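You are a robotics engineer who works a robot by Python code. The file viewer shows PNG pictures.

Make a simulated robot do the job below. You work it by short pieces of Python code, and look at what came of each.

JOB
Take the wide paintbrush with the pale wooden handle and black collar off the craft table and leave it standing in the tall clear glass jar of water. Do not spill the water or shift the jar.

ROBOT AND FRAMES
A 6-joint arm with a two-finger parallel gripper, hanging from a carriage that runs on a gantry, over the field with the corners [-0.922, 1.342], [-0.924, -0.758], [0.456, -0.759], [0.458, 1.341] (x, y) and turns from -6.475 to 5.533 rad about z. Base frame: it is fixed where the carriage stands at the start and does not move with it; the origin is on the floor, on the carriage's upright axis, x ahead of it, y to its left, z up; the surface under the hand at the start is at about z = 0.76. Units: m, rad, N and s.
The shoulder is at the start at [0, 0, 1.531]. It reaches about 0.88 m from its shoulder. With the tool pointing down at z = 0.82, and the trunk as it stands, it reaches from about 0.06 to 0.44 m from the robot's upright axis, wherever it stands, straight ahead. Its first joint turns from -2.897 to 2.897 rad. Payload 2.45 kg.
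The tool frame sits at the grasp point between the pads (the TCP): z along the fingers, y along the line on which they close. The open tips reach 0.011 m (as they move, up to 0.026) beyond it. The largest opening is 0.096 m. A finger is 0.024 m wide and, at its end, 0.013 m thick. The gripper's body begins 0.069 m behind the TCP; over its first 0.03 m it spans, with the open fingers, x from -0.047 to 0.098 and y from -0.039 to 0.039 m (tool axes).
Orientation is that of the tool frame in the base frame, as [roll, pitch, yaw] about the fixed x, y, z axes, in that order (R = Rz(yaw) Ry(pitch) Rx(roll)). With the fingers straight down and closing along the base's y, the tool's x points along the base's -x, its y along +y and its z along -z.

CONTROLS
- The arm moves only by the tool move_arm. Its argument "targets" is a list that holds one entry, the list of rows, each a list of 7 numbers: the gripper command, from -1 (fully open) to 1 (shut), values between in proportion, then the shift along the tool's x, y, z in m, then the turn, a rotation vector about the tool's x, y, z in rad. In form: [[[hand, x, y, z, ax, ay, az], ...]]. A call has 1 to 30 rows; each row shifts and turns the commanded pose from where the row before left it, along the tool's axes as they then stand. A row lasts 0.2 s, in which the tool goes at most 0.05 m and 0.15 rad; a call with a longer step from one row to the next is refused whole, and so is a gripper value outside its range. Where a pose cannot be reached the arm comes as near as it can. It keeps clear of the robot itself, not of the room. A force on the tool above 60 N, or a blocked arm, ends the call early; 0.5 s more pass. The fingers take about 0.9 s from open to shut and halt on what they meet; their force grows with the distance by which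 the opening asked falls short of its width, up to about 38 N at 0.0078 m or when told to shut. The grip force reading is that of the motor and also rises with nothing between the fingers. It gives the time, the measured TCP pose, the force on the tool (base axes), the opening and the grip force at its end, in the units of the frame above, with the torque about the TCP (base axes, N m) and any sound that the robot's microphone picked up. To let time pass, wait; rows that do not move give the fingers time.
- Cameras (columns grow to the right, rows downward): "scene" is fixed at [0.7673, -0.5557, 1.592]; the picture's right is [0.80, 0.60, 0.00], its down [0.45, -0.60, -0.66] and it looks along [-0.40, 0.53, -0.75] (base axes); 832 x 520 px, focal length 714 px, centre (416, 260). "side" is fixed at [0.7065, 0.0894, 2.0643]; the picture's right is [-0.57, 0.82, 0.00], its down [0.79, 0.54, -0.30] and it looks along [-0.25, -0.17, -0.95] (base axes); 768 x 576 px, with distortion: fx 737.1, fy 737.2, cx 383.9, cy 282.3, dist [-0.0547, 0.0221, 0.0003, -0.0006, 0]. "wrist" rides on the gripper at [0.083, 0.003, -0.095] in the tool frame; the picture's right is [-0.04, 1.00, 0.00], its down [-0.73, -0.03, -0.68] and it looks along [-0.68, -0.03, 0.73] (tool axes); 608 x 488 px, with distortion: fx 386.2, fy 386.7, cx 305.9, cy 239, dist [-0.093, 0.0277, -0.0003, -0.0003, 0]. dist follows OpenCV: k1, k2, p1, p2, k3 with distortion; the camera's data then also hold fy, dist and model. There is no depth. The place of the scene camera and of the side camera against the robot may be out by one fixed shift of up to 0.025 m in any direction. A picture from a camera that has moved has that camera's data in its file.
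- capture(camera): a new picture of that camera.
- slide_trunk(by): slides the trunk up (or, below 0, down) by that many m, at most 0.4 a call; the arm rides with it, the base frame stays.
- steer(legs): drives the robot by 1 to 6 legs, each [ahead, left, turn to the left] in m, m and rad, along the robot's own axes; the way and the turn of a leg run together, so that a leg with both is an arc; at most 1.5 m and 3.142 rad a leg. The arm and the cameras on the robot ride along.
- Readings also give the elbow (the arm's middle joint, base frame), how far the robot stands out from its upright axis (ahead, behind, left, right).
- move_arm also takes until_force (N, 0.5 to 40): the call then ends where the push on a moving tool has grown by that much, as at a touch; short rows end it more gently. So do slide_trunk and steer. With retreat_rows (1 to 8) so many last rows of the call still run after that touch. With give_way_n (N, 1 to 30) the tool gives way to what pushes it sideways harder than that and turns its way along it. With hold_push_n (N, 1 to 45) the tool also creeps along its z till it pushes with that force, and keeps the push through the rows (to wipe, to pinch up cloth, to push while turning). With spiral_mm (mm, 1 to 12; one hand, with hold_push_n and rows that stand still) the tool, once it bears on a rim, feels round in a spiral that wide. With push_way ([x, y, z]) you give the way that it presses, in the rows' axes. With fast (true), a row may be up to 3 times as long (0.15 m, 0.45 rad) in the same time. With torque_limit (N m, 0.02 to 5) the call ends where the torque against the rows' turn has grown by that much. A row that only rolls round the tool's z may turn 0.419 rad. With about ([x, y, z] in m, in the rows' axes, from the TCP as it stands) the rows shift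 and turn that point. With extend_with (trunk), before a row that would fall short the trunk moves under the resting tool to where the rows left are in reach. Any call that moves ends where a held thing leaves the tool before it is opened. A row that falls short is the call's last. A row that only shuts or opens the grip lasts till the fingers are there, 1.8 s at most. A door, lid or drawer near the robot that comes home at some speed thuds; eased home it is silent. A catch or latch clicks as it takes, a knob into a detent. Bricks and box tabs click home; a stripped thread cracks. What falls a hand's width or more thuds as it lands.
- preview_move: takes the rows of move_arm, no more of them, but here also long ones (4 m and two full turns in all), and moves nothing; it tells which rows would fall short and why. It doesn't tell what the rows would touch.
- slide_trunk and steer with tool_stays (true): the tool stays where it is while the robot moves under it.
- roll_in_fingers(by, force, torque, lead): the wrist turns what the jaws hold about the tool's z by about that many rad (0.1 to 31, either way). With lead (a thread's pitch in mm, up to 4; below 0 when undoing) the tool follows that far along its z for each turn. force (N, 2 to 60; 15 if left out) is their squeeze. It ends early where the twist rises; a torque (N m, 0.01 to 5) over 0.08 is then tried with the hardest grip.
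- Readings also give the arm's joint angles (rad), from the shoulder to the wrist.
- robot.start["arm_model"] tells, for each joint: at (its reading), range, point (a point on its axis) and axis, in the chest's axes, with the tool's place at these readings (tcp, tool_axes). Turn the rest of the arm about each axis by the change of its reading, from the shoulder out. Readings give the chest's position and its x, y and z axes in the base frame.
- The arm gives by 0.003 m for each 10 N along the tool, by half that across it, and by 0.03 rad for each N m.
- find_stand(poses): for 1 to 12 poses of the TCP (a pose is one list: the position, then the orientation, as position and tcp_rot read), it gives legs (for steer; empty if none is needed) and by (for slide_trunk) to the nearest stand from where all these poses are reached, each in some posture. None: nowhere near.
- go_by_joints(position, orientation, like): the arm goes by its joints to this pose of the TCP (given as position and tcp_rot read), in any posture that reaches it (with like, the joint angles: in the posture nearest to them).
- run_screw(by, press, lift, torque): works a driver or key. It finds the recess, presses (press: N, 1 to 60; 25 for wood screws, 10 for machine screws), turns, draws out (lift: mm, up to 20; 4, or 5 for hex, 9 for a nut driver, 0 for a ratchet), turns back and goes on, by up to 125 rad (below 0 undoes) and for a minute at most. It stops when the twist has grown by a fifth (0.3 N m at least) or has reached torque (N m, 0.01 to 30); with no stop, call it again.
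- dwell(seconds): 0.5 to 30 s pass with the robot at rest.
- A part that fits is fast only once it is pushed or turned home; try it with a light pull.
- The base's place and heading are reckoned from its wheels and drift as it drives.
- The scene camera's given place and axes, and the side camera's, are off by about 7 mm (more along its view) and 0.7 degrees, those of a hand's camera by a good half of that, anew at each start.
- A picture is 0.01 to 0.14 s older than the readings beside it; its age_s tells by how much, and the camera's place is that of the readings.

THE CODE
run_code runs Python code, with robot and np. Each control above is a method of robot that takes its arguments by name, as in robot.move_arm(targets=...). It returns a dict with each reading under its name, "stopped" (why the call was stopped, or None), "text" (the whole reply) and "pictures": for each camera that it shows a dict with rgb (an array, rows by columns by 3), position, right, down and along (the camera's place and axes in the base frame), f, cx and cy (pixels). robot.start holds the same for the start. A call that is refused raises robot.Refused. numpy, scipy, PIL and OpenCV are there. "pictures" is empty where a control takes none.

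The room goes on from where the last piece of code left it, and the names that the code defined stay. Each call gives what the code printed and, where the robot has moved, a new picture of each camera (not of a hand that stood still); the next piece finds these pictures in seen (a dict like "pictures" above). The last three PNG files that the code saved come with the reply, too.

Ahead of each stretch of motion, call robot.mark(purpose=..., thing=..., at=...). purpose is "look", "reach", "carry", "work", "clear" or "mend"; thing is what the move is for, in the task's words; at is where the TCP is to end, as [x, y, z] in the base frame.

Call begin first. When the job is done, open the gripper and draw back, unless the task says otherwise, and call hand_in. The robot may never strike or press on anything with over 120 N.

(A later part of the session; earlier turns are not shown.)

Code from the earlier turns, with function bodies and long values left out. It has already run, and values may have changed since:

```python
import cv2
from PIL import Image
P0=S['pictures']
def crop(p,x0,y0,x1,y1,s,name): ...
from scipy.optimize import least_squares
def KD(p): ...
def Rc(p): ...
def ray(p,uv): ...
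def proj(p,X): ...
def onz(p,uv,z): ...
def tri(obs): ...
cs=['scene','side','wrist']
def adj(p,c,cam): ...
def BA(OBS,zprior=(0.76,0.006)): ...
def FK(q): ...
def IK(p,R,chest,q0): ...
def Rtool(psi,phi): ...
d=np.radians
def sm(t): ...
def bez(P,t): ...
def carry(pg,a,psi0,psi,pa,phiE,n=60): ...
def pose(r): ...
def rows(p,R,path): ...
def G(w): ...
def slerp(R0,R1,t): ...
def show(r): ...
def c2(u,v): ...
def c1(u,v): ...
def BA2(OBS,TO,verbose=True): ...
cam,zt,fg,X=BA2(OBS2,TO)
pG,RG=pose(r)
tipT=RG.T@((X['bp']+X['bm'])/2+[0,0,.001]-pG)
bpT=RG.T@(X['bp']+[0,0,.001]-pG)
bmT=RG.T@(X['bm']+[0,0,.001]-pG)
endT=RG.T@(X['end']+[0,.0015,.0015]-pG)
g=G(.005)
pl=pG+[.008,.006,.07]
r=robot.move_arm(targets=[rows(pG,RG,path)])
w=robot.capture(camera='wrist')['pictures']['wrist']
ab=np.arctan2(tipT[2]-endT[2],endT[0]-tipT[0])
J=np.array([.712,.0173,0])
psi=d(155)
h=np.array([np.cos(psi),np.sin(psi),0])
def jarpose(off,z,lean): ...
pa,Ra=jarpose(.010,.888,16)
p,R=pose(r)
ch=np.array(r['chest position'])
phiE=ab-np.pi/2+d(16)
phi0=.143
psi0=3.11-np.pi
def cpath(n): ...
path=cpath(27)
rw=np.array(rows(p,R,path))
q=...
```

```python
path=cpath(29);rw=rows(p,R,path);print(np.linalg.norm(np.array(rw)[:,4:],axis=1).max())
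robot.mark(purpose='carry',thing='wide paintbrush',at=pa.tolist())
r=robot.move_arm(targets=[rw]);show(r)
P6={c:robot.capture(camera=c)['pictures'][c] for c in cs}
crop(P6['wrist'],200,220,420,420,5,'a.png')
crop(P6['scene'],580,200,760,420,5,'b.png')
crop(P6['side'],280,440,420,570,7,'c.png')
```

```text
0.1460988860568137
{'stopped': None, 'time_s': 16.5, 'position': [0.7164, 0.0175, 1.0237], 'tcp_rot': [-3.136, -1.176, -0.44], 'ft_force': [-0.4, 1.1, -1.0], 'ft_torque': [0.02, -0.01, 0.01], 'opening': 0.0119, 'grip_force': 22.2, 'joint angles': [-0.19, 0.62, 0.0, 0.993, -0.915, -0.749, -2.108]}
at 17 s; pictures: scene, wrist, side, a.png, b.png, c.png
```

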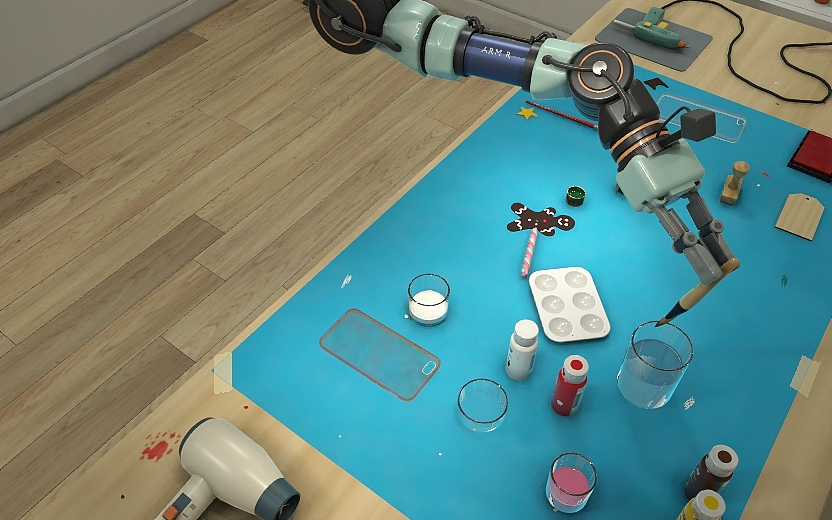

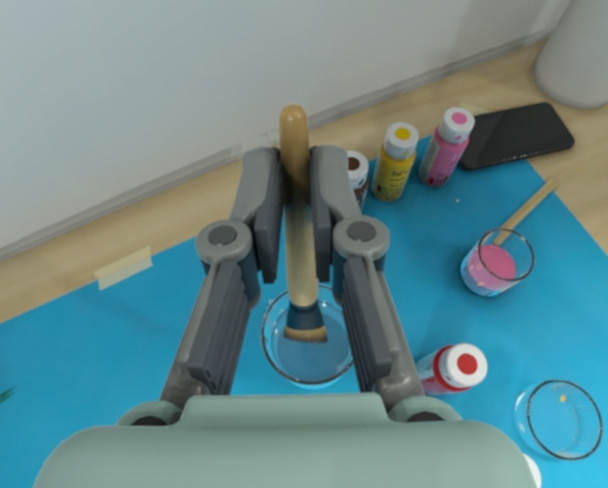

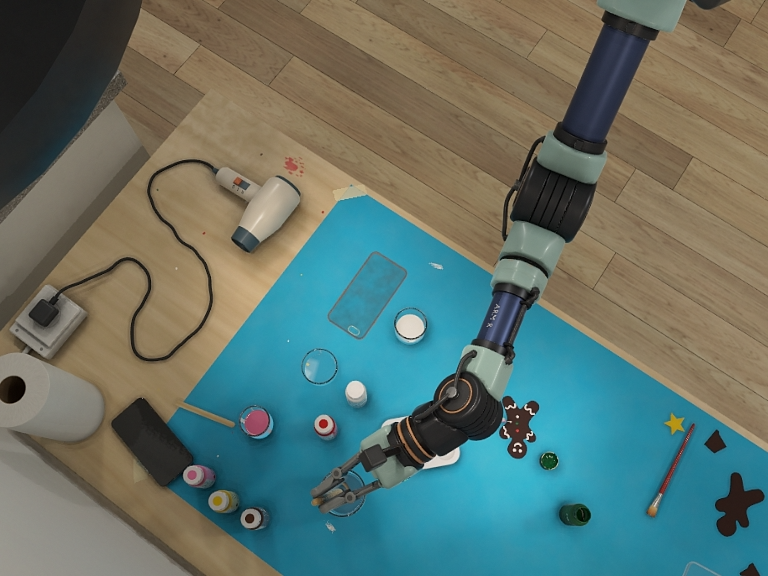

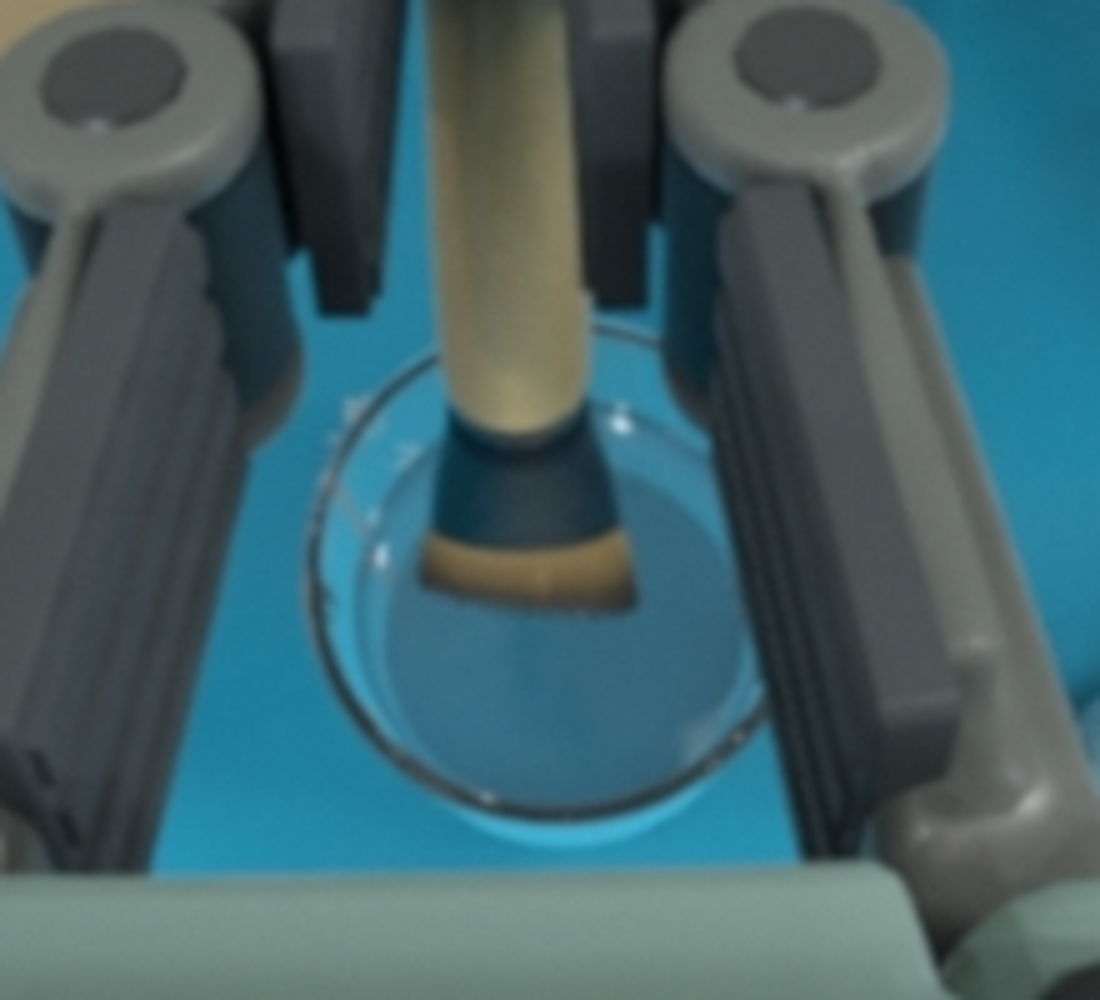

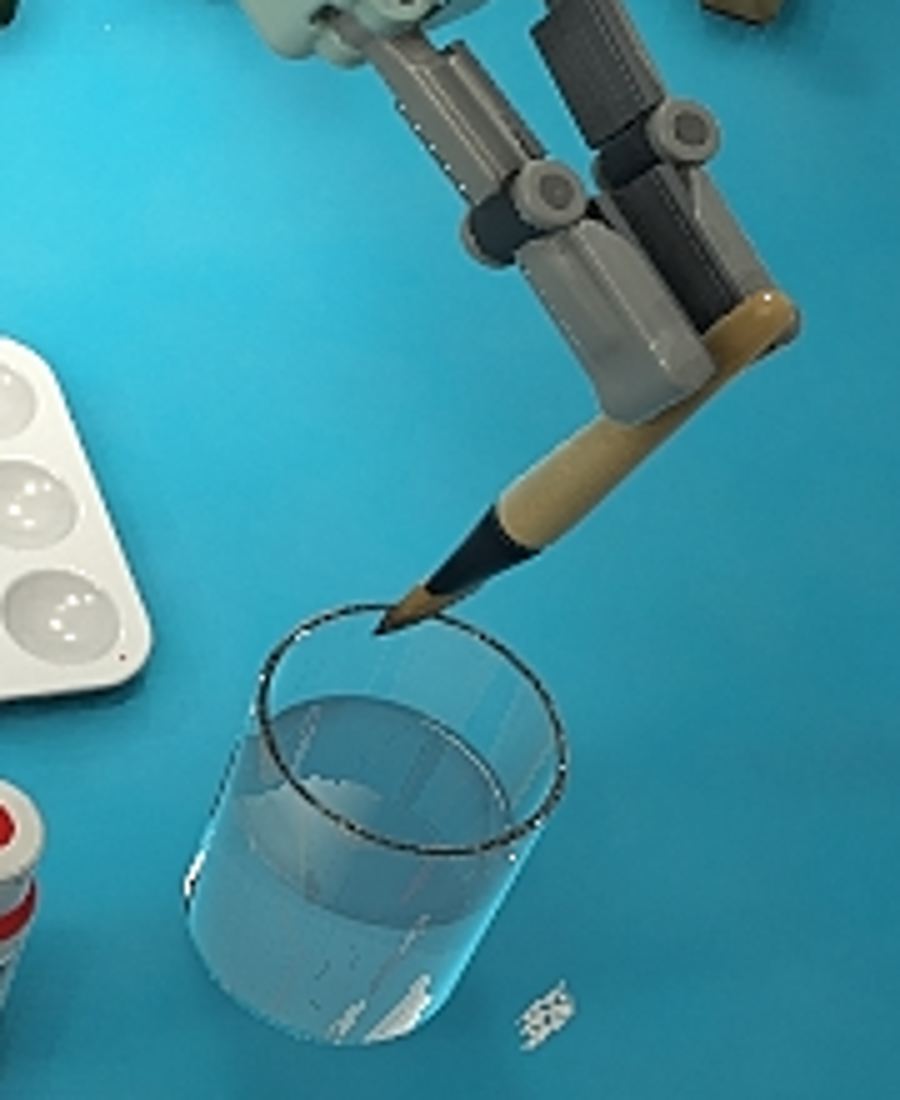

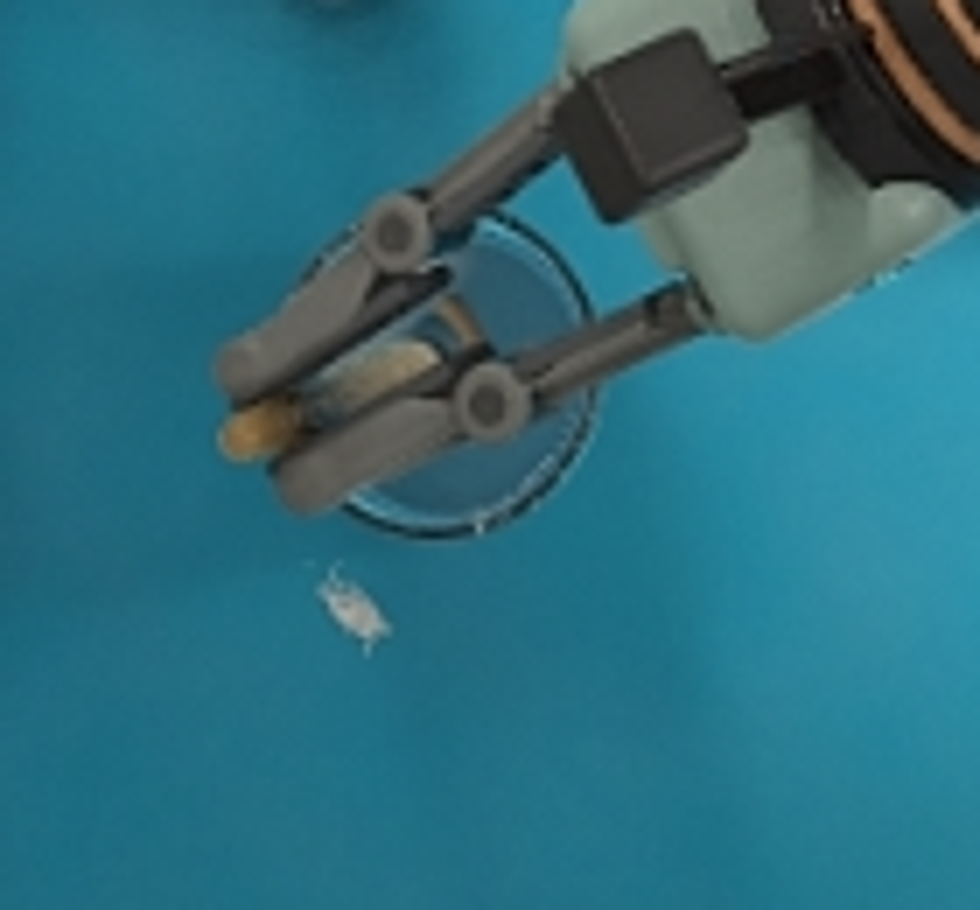

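```python
r6=r;p6,R6=pose(r)
A6={c:adj(P6[c],c,cam) for c in cs}
rimpx=[(200+u/5,220+v/5) for u,v in[(313,560),(335,465),(400,380),(620,329),(655,342),(322,630),(370,725),(440,785),(560,813),(660,792),(750,730)]]
def fitrim(Ac,px,z):
    pts=np.array([onz(Ac,u,z) for u in px])
    s=least_squares(lambda x:np.linalg.norm(pts[:,:2]-x[:2],axis=1)-x[2],[.712,.017,.035]);return s.x,np.abs(s.fun).max()
for z in(.848,.852,.856): print(z,fitrim(A6['wrist'],rimpx,z))
print('side',fitrim(A6['side'],[(305+14.8,455+39),(305+60.2,455+37),(305+38,455+14.5),(305+37,455+61.2)],.852))
scpx=[(580+u/5,200+v/5) for u,v in[(261,705),(300,635),(375,605),(480,635),(548,710),(564,770),(530,828),(450,853),(350,827),(280,765)]]
print('scene',fitrim(A6['scene'],scpx,.852))
for n,T in(('bp',bpT),('bm',bmT),('end',endT)):
    Xw=p6+R6@T;print(n,Xw,[proj(A6[c],Xw)[0].round(1) for c in cs])
print('bp tri',tri([(A6['scene'],(580+374/5,200+635/5)),(A6['wrist'],(200+636/5,220+608/5))]))
tip=p6+R6@tipT;lat=np.cross([0,0,1],h);print('tip off',(tip-J)@h,(tip-J)@lat,tip[2])
im=Image.fromarray(P6['scene']['rgb'][300:420,600:720]).resize((960,960),Image.BICUBIC);im=np.array(im)
th=np.linspace(0,2*np.pi,60)
for z,col in((.76,(255,0,0)),(.768,(255,255,0)),(.82,(0,255,0))):
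    for u in proj(A6['scene'],np.c_[J[0]+.035*np.cos(th),J[1]+.035*np.sin(th),z+0*th]): cv2.circle(im,(int((u[0]-600)*8),int((u[1]-300)*8)),2,col,-1)
Image.fromarray(im).save('a.png')
```

```text
0.848 (array([0.7118, 0.0158, 0.0363]), np.float64(0.000447270555984057))
0.852 (array([0.7111, 0.0161, 0.0358]), np.float64(0.0004410120263115061))
0.856 (array([0.7103, 0.0164, 0.0353]), np.float64(0.0004347534459429245))
side (array([0.712 , 0.017 , 0.0358]), np.float64(5.4457949442490716e-05))
scene (array([0.7113, 0.0177, 0.0359]), np.float64(0.0010176052403351454))
bp [0.6958 0.0124 0.8839] [array([655.1, 326.6]), array([345.2, 481.4]), array([326.9, 340.7])]
bm [0.7093 0.0362 0.8913] [array([675.7, 315.5]), array([352.5, 497.8]), array([283.3, 336.1])]
end [0.7428 0.0048 1.0434] [array([736.2, 259.9]), array([314.4, 502.5]), array([291. , 102.4])]
bp tri (array([0.6955, 0.0125, 0.8828]), [0.0001, 0.0001])
tip off 0.011537123868153051 -0.0023852605407944164 0.8875946615314496
at 17 s; pictures: a.png
```

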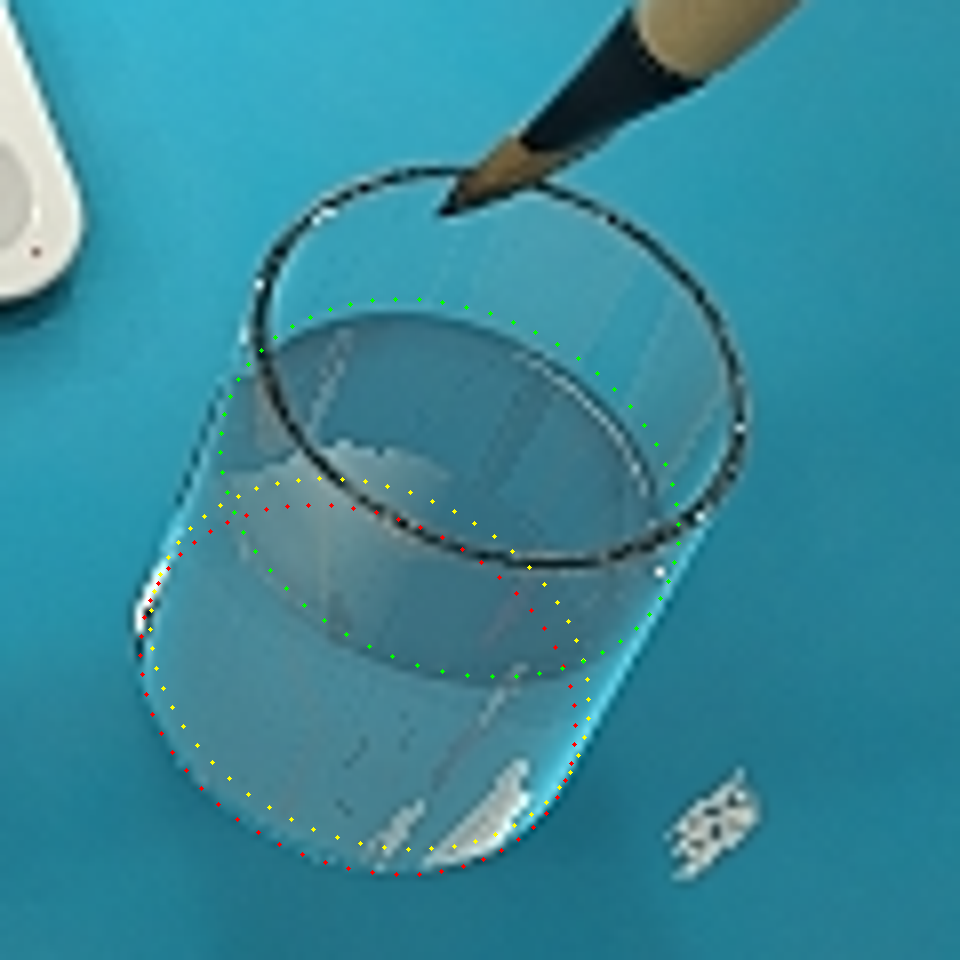

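```python
J=np.array([.7113,.0167,0])
pe,Re=jarpose(.0225,.7712,29);print(pe,pe+Re@bpT,pe+Re@bmT)
robot.mark(purpose='carry',thing='wide paintbrush',at=pe.tolist())
r=robot.slide_trunk(by=-.10);show(r)
p,R=pose(r);t0=p+R@tipT;t1=pe+Re@tipT;print(t0,t1)
if r['stopped'] is None and np.linalg.norm(p-(p6-[0,0,.1]))<.004:
    path=[]
    for s in(.1,.25,.42,.58,.72,.84,.92,.97,1):
        RR=slerp(R,Re,s);path.append((t0+(t1-t0)*s-RR@tipT,RR,g))
    r=robot.move_arm(targets=[rows(p,R,path)],until_force=2.5);show(r)
P7={c:robot.capture(camera=c)['pictures'][c] for c in cs}
crop(P7['wrist'],180,160,440,420,4,'a.png')
crop(P7['scene'],590,260,750,420,6,'b.png')
crop(P7['side'],280,440,420,570,7,'c.png')
```

```text
[0.7322 0.0069 0.9004] [0.6834 0.0146 0.7679] [0.6984 0.0378 0.7745]
{'stopped': None, 'time_s': 18.3, 'position': [0.7173, 0.0159, 0.9254], 'tcp_rot': [-3.135, -1.174, -0.442], 'ft_force': [-0.1, -0.2, -0.6], 'ft_torque': [0.0, -0.01, -0.02], 'opening': 0.0119, 'grip_force': 22.3, 'joint angles': [-0.19, 0.621, 0.0, 0.981, -0.923, -0.742, -2.096]}
[0.7032 0.0229 0.7893] [0.6909 0.0262 0.7712]
{'stopped': None, 'time_s': 20.6, 'position': [0.731, 0.0064, 0.8981], 'tcp_rot': [3.14, -0.954, -0.43], 'ft_force': [0.5, -0.5, -0.1], 'ft_torque': [-0.03, 0.01, -0.02], 'opening': 0.0119, 'grip_force': 22.3, 'joint angles': [-0.143, 0.761, 0.0, 0.784, -0.668, -0.796, -2.278]}
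at 21 s; pictures: scene, wrist, side, a.png, b.png, c.png
```

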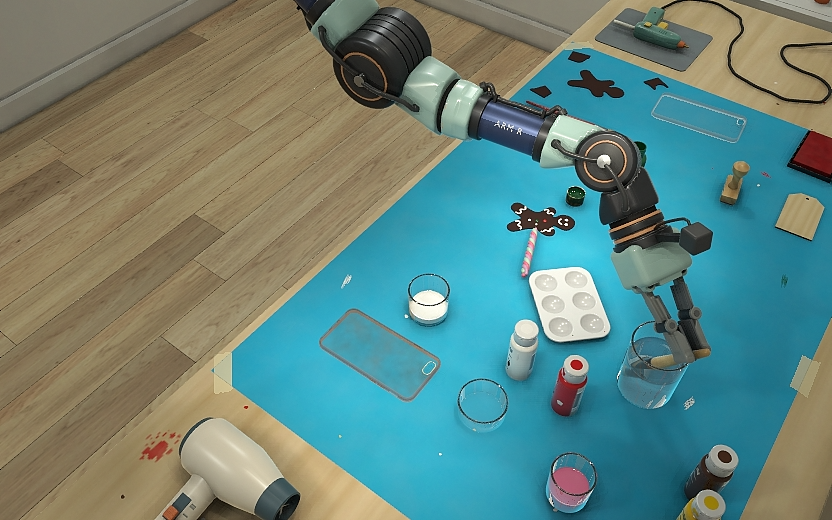

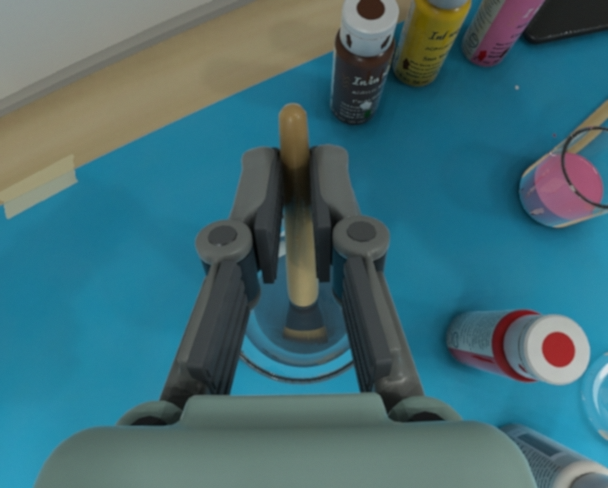

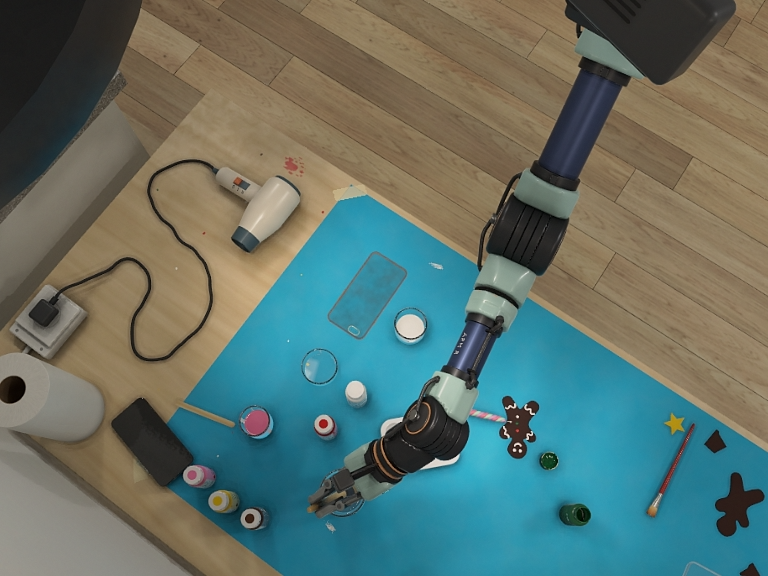

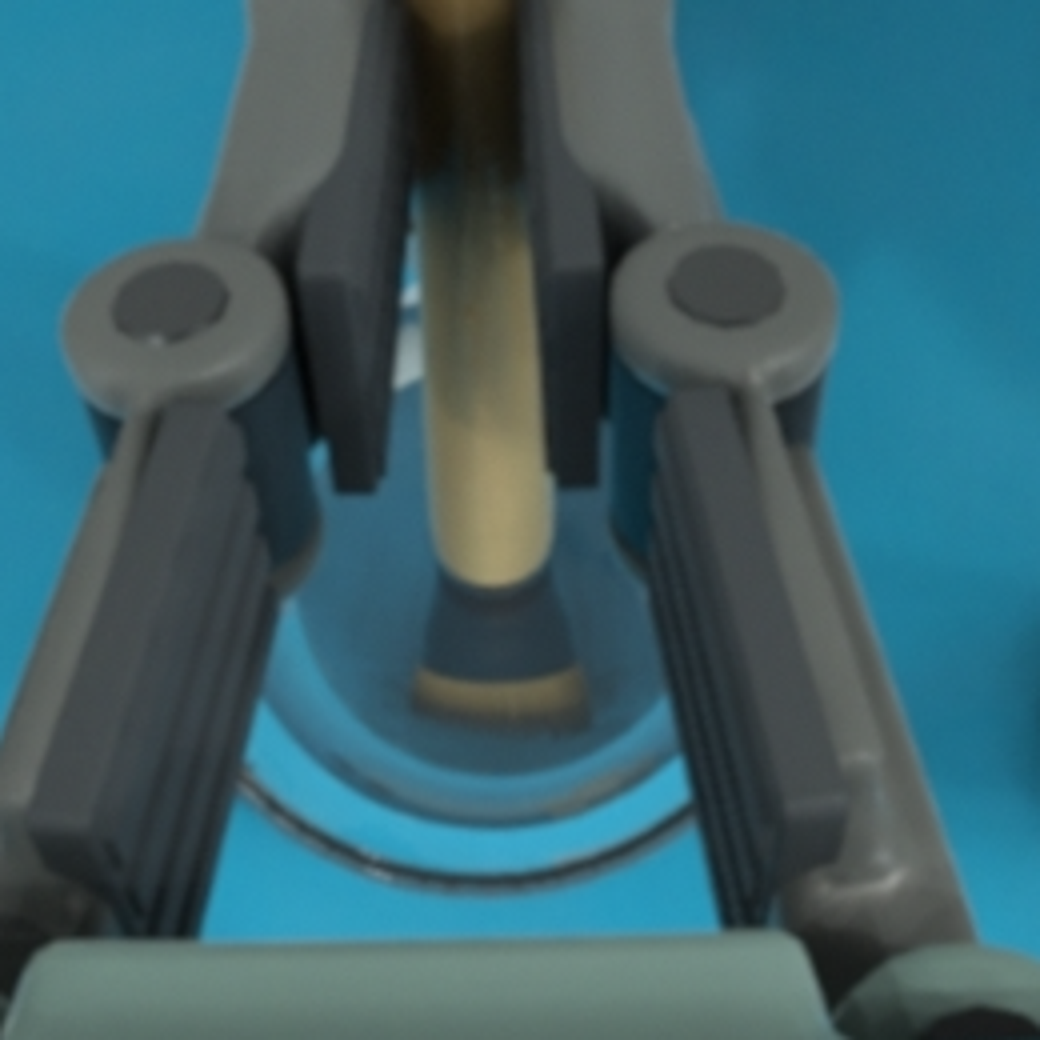

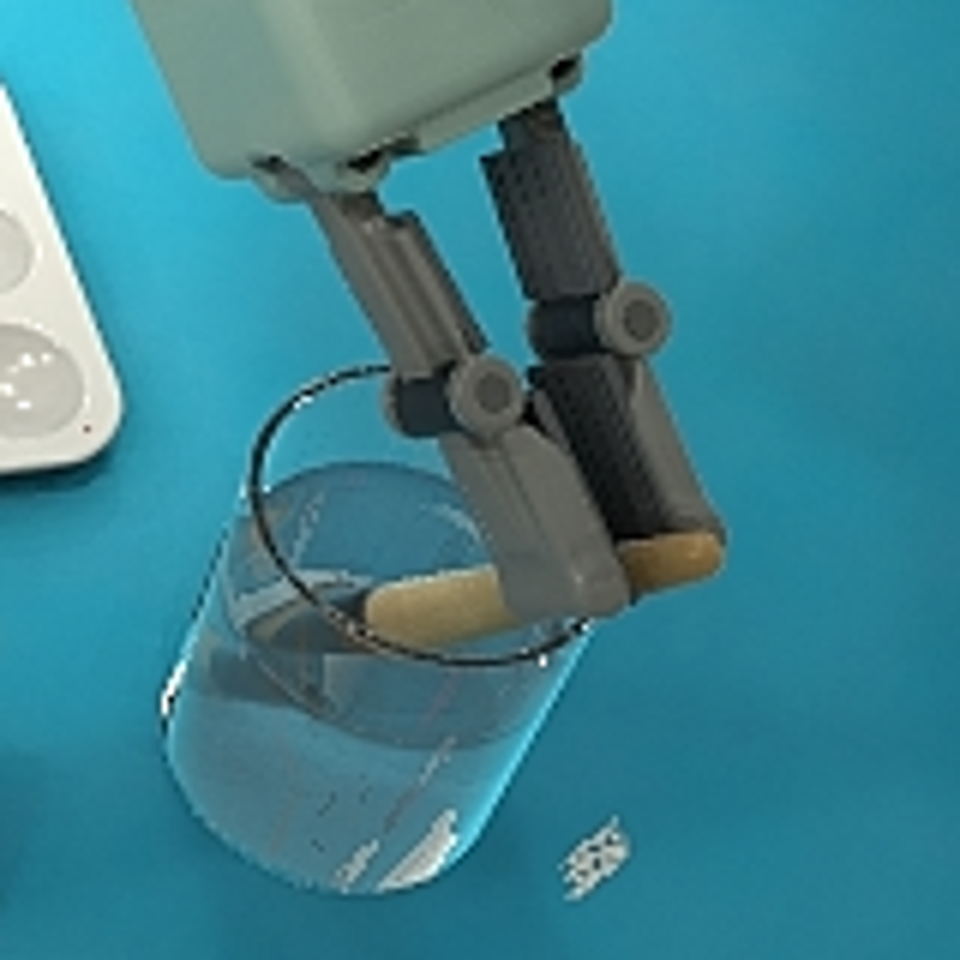

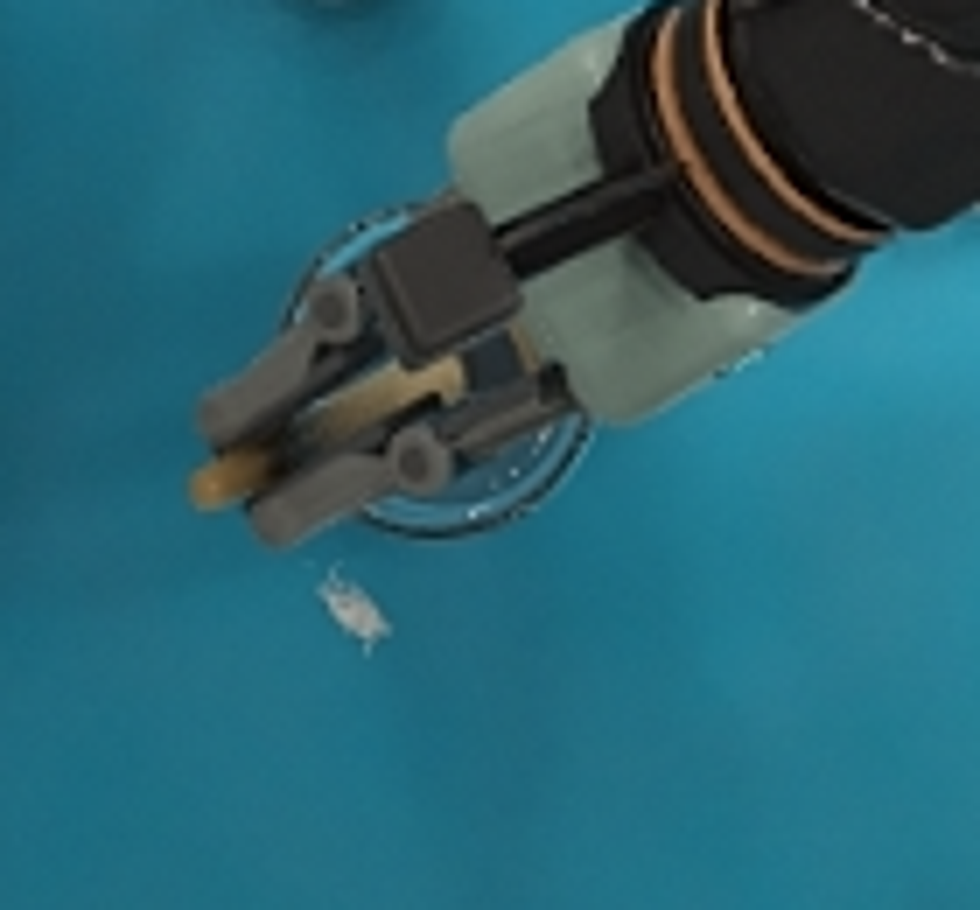

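```python
p,R=pose(r)
steps=[(G(.018),0),(G(.034),0),(G(.04),.006),(G(.046),.016),(G(.06),.026),(G(.078),.03),(-1,.026),(-1,.016)]
pf=p-R[:,2]*sum(s for _,s in steps)+[0,0,.02]
robot.mark(purpose='clear',thing='wide paintbrush',at=pf.tolist())
path=[];acc=0
for gg,s in steps:
    acc+=s;path.append((p-R[:,2]*acc+[0,0,.02*acc/.12],R,gg))
r=robot.move_arm(targets=[rows(p,R,path)]);show(r);print(r['text'])
P8={c:robot.capture(camera=c)['pictures'][c] for c in cs}
crop(P8['wrist'],180,0,440,260,4,'a.png')
crop(P8['scene'],590,280,750,420,6,'b.png')
crop(P8['side'],290,455,385,535,10,'c.png')
```

```text
{'stopped': None, 'time_s': 23.1, 'position': [0.6431, 0.0473, 0.9892], 'tcp_rot': [-3.14, -0.946, -0.435], 'ft_force': [0.9, 0.6, -0.9], 'ft_torque': [-0.01, 0.0, 0.01], 'opening': 0.0956, 'grip_force': 0.1, 'joint angles': [-0.251, 0.518, 0.0, 1.52, -0.565, -1.271, -2.508]}
time_s: 23.1
position: [0.6431, 0.0473, 0.9892]
tcp_rot: [-3.14, -0.946, -0.435]
ft_force: [0.9, 0.6, -0.9]
ft_torque: [-0.01, 0.0, 0.01]
opening: 0.0956
grip_force: 0.1
joint angles: [-0.251, 0.518, 0.0, 1.52, -0.565, -1.271, -2.508]
elbow: [0.1997, 0.0529, 1.0137]
joints allow a turn about the tool's z of: [5.411, -0.349]
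trunk travel left (down, up): [-0.255, 0.347]
robot x, y, heading: [0.001, -0.0037, 0.006]
stands out: [0.682, 0.094, 0.181, 0.126]
chest position: [0.0002, 0.0003, 1.3042]
chest axes: [[1.0, 0.0, 0.0001], [0.0, 1.0, 0.0], [-0.0001, 0.0, 1.0]]
at 23 s; pictures: scene, wrist, side, a.png, b.png, c.png
```

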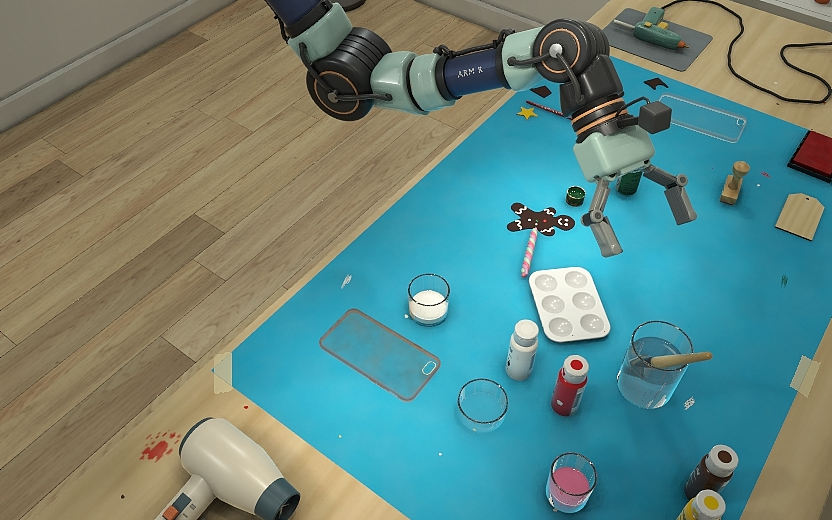

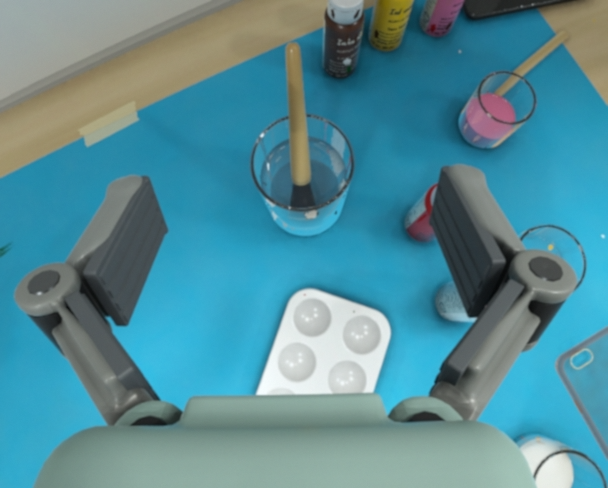

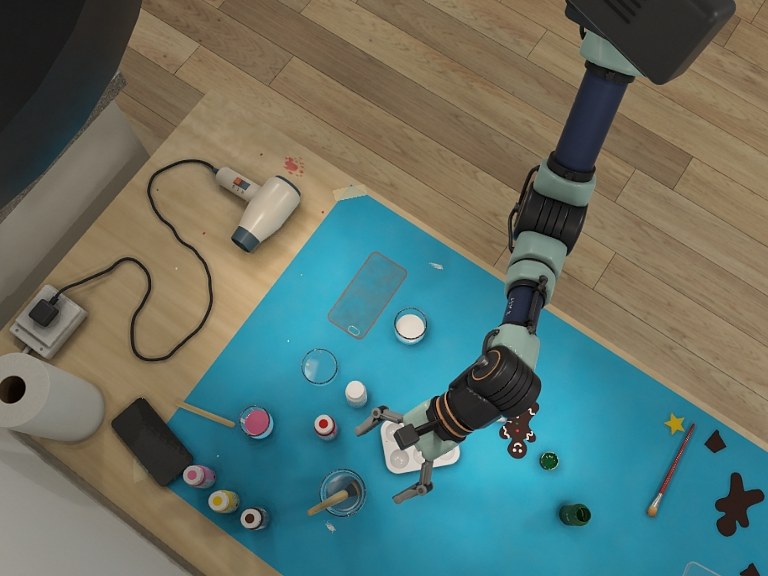

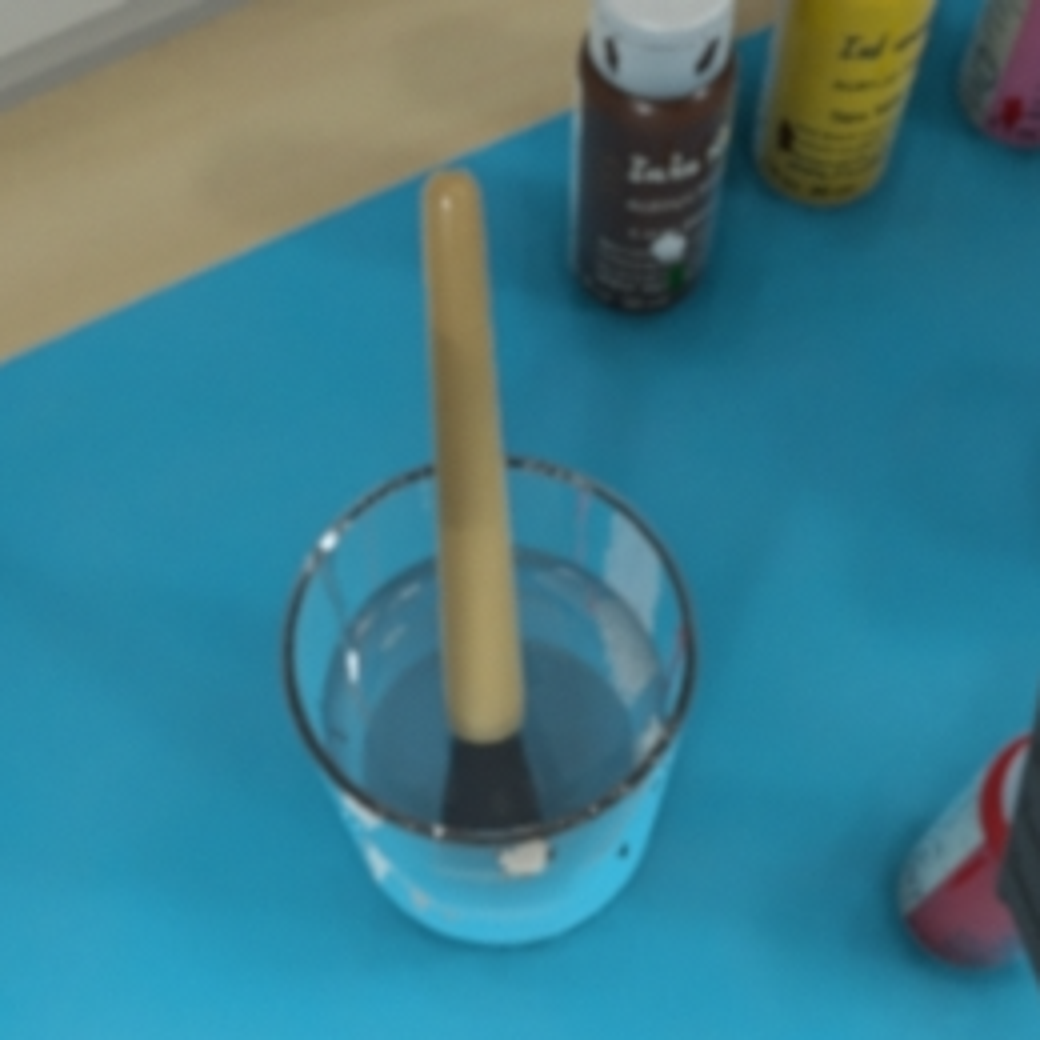

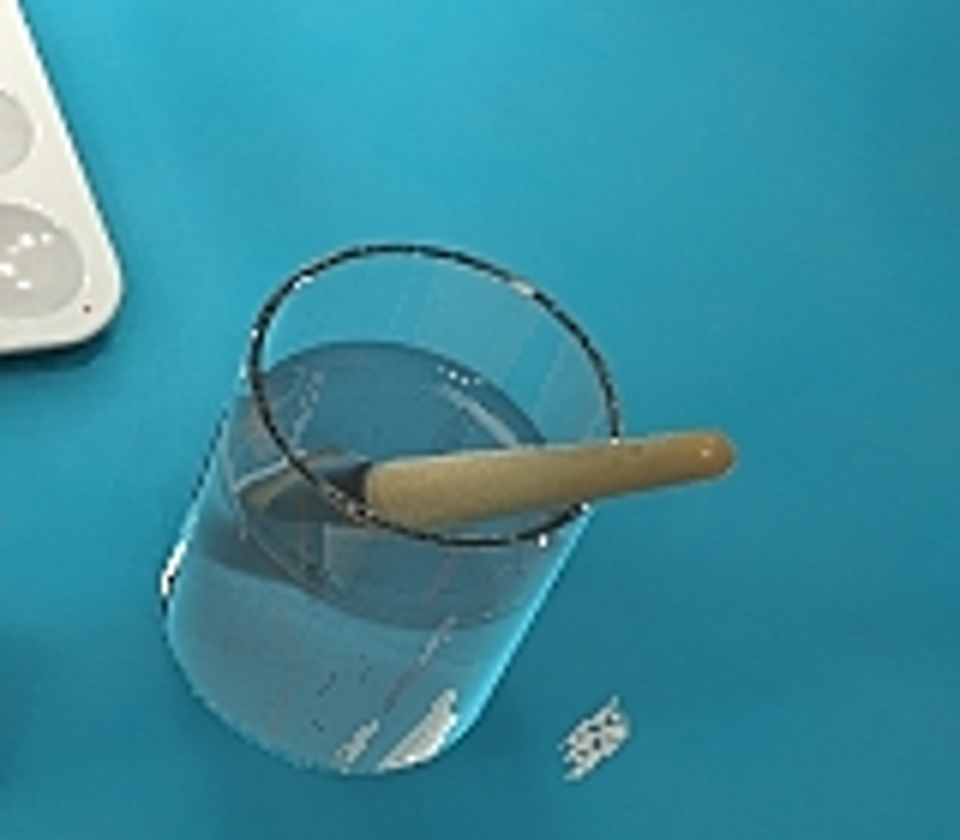

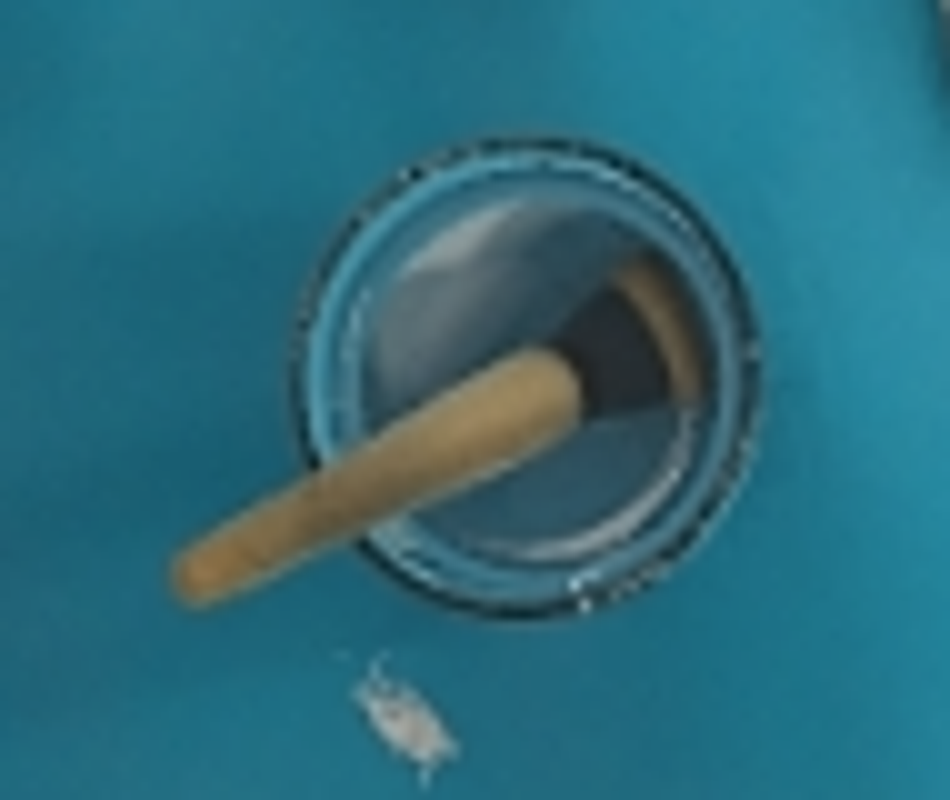

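```python
P9={c:robot.capture(camera=c)['pictures'][c] for c in ('scene','side')}
def gray(p,b): return cv2.cvtColor(p['rgb'][b[1]:b[3],b[0]:b[2]],cv2.COLOR_RGB2GRAY).astype(np.float32)
def shift(pa_,pb_,b,m=5):
    t=gray(pa_,b);s=gray(pb_,(b[0]-m,b[1]-m,b[2]+m,b[3]+m));c=cv2.matchTemplate(s,t,cv2.TM_CCOEFF_NORMED);_,v,_,l=cv2.minMaxLoc(c);return l[0]-m,l[1]-m,round(v,2)
print('jar rim shift px',shift(P0['scene'],P9['scene'],(626,316,696,338)),shift(P0['side'],P9['side'],(330,507,366,520)))
print('handle since release',shift(P8['scene'],P9['scene'],(680,345,718,370)))
df=np.abs(cv2.GaussianBlur(P0['side']['rgb'],(3,3),0).astype(int)-cv2.GaussianBlur(P9['side']['rgb'],(3,3),0).astype(int)).max(2)
Image.fromarray(np.clip(df*4,0,255).astype(np.uint8)).save('a.png')
```

```text
jar rim shift px (0, 0, 0.96) (0, 0, 0.63)
handle since release (0, 0, 1.0)
at 23 s; pictures: a.png
```

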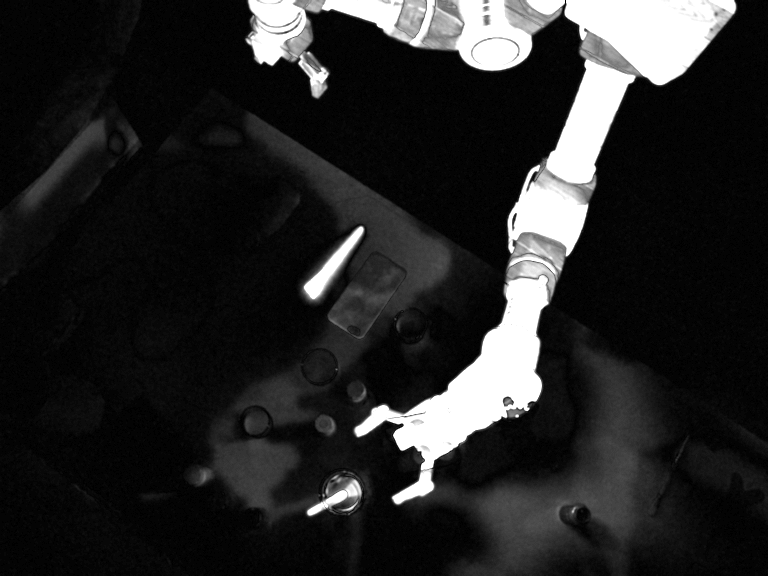

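Request:
hand_in()

```text
Handed in.
```

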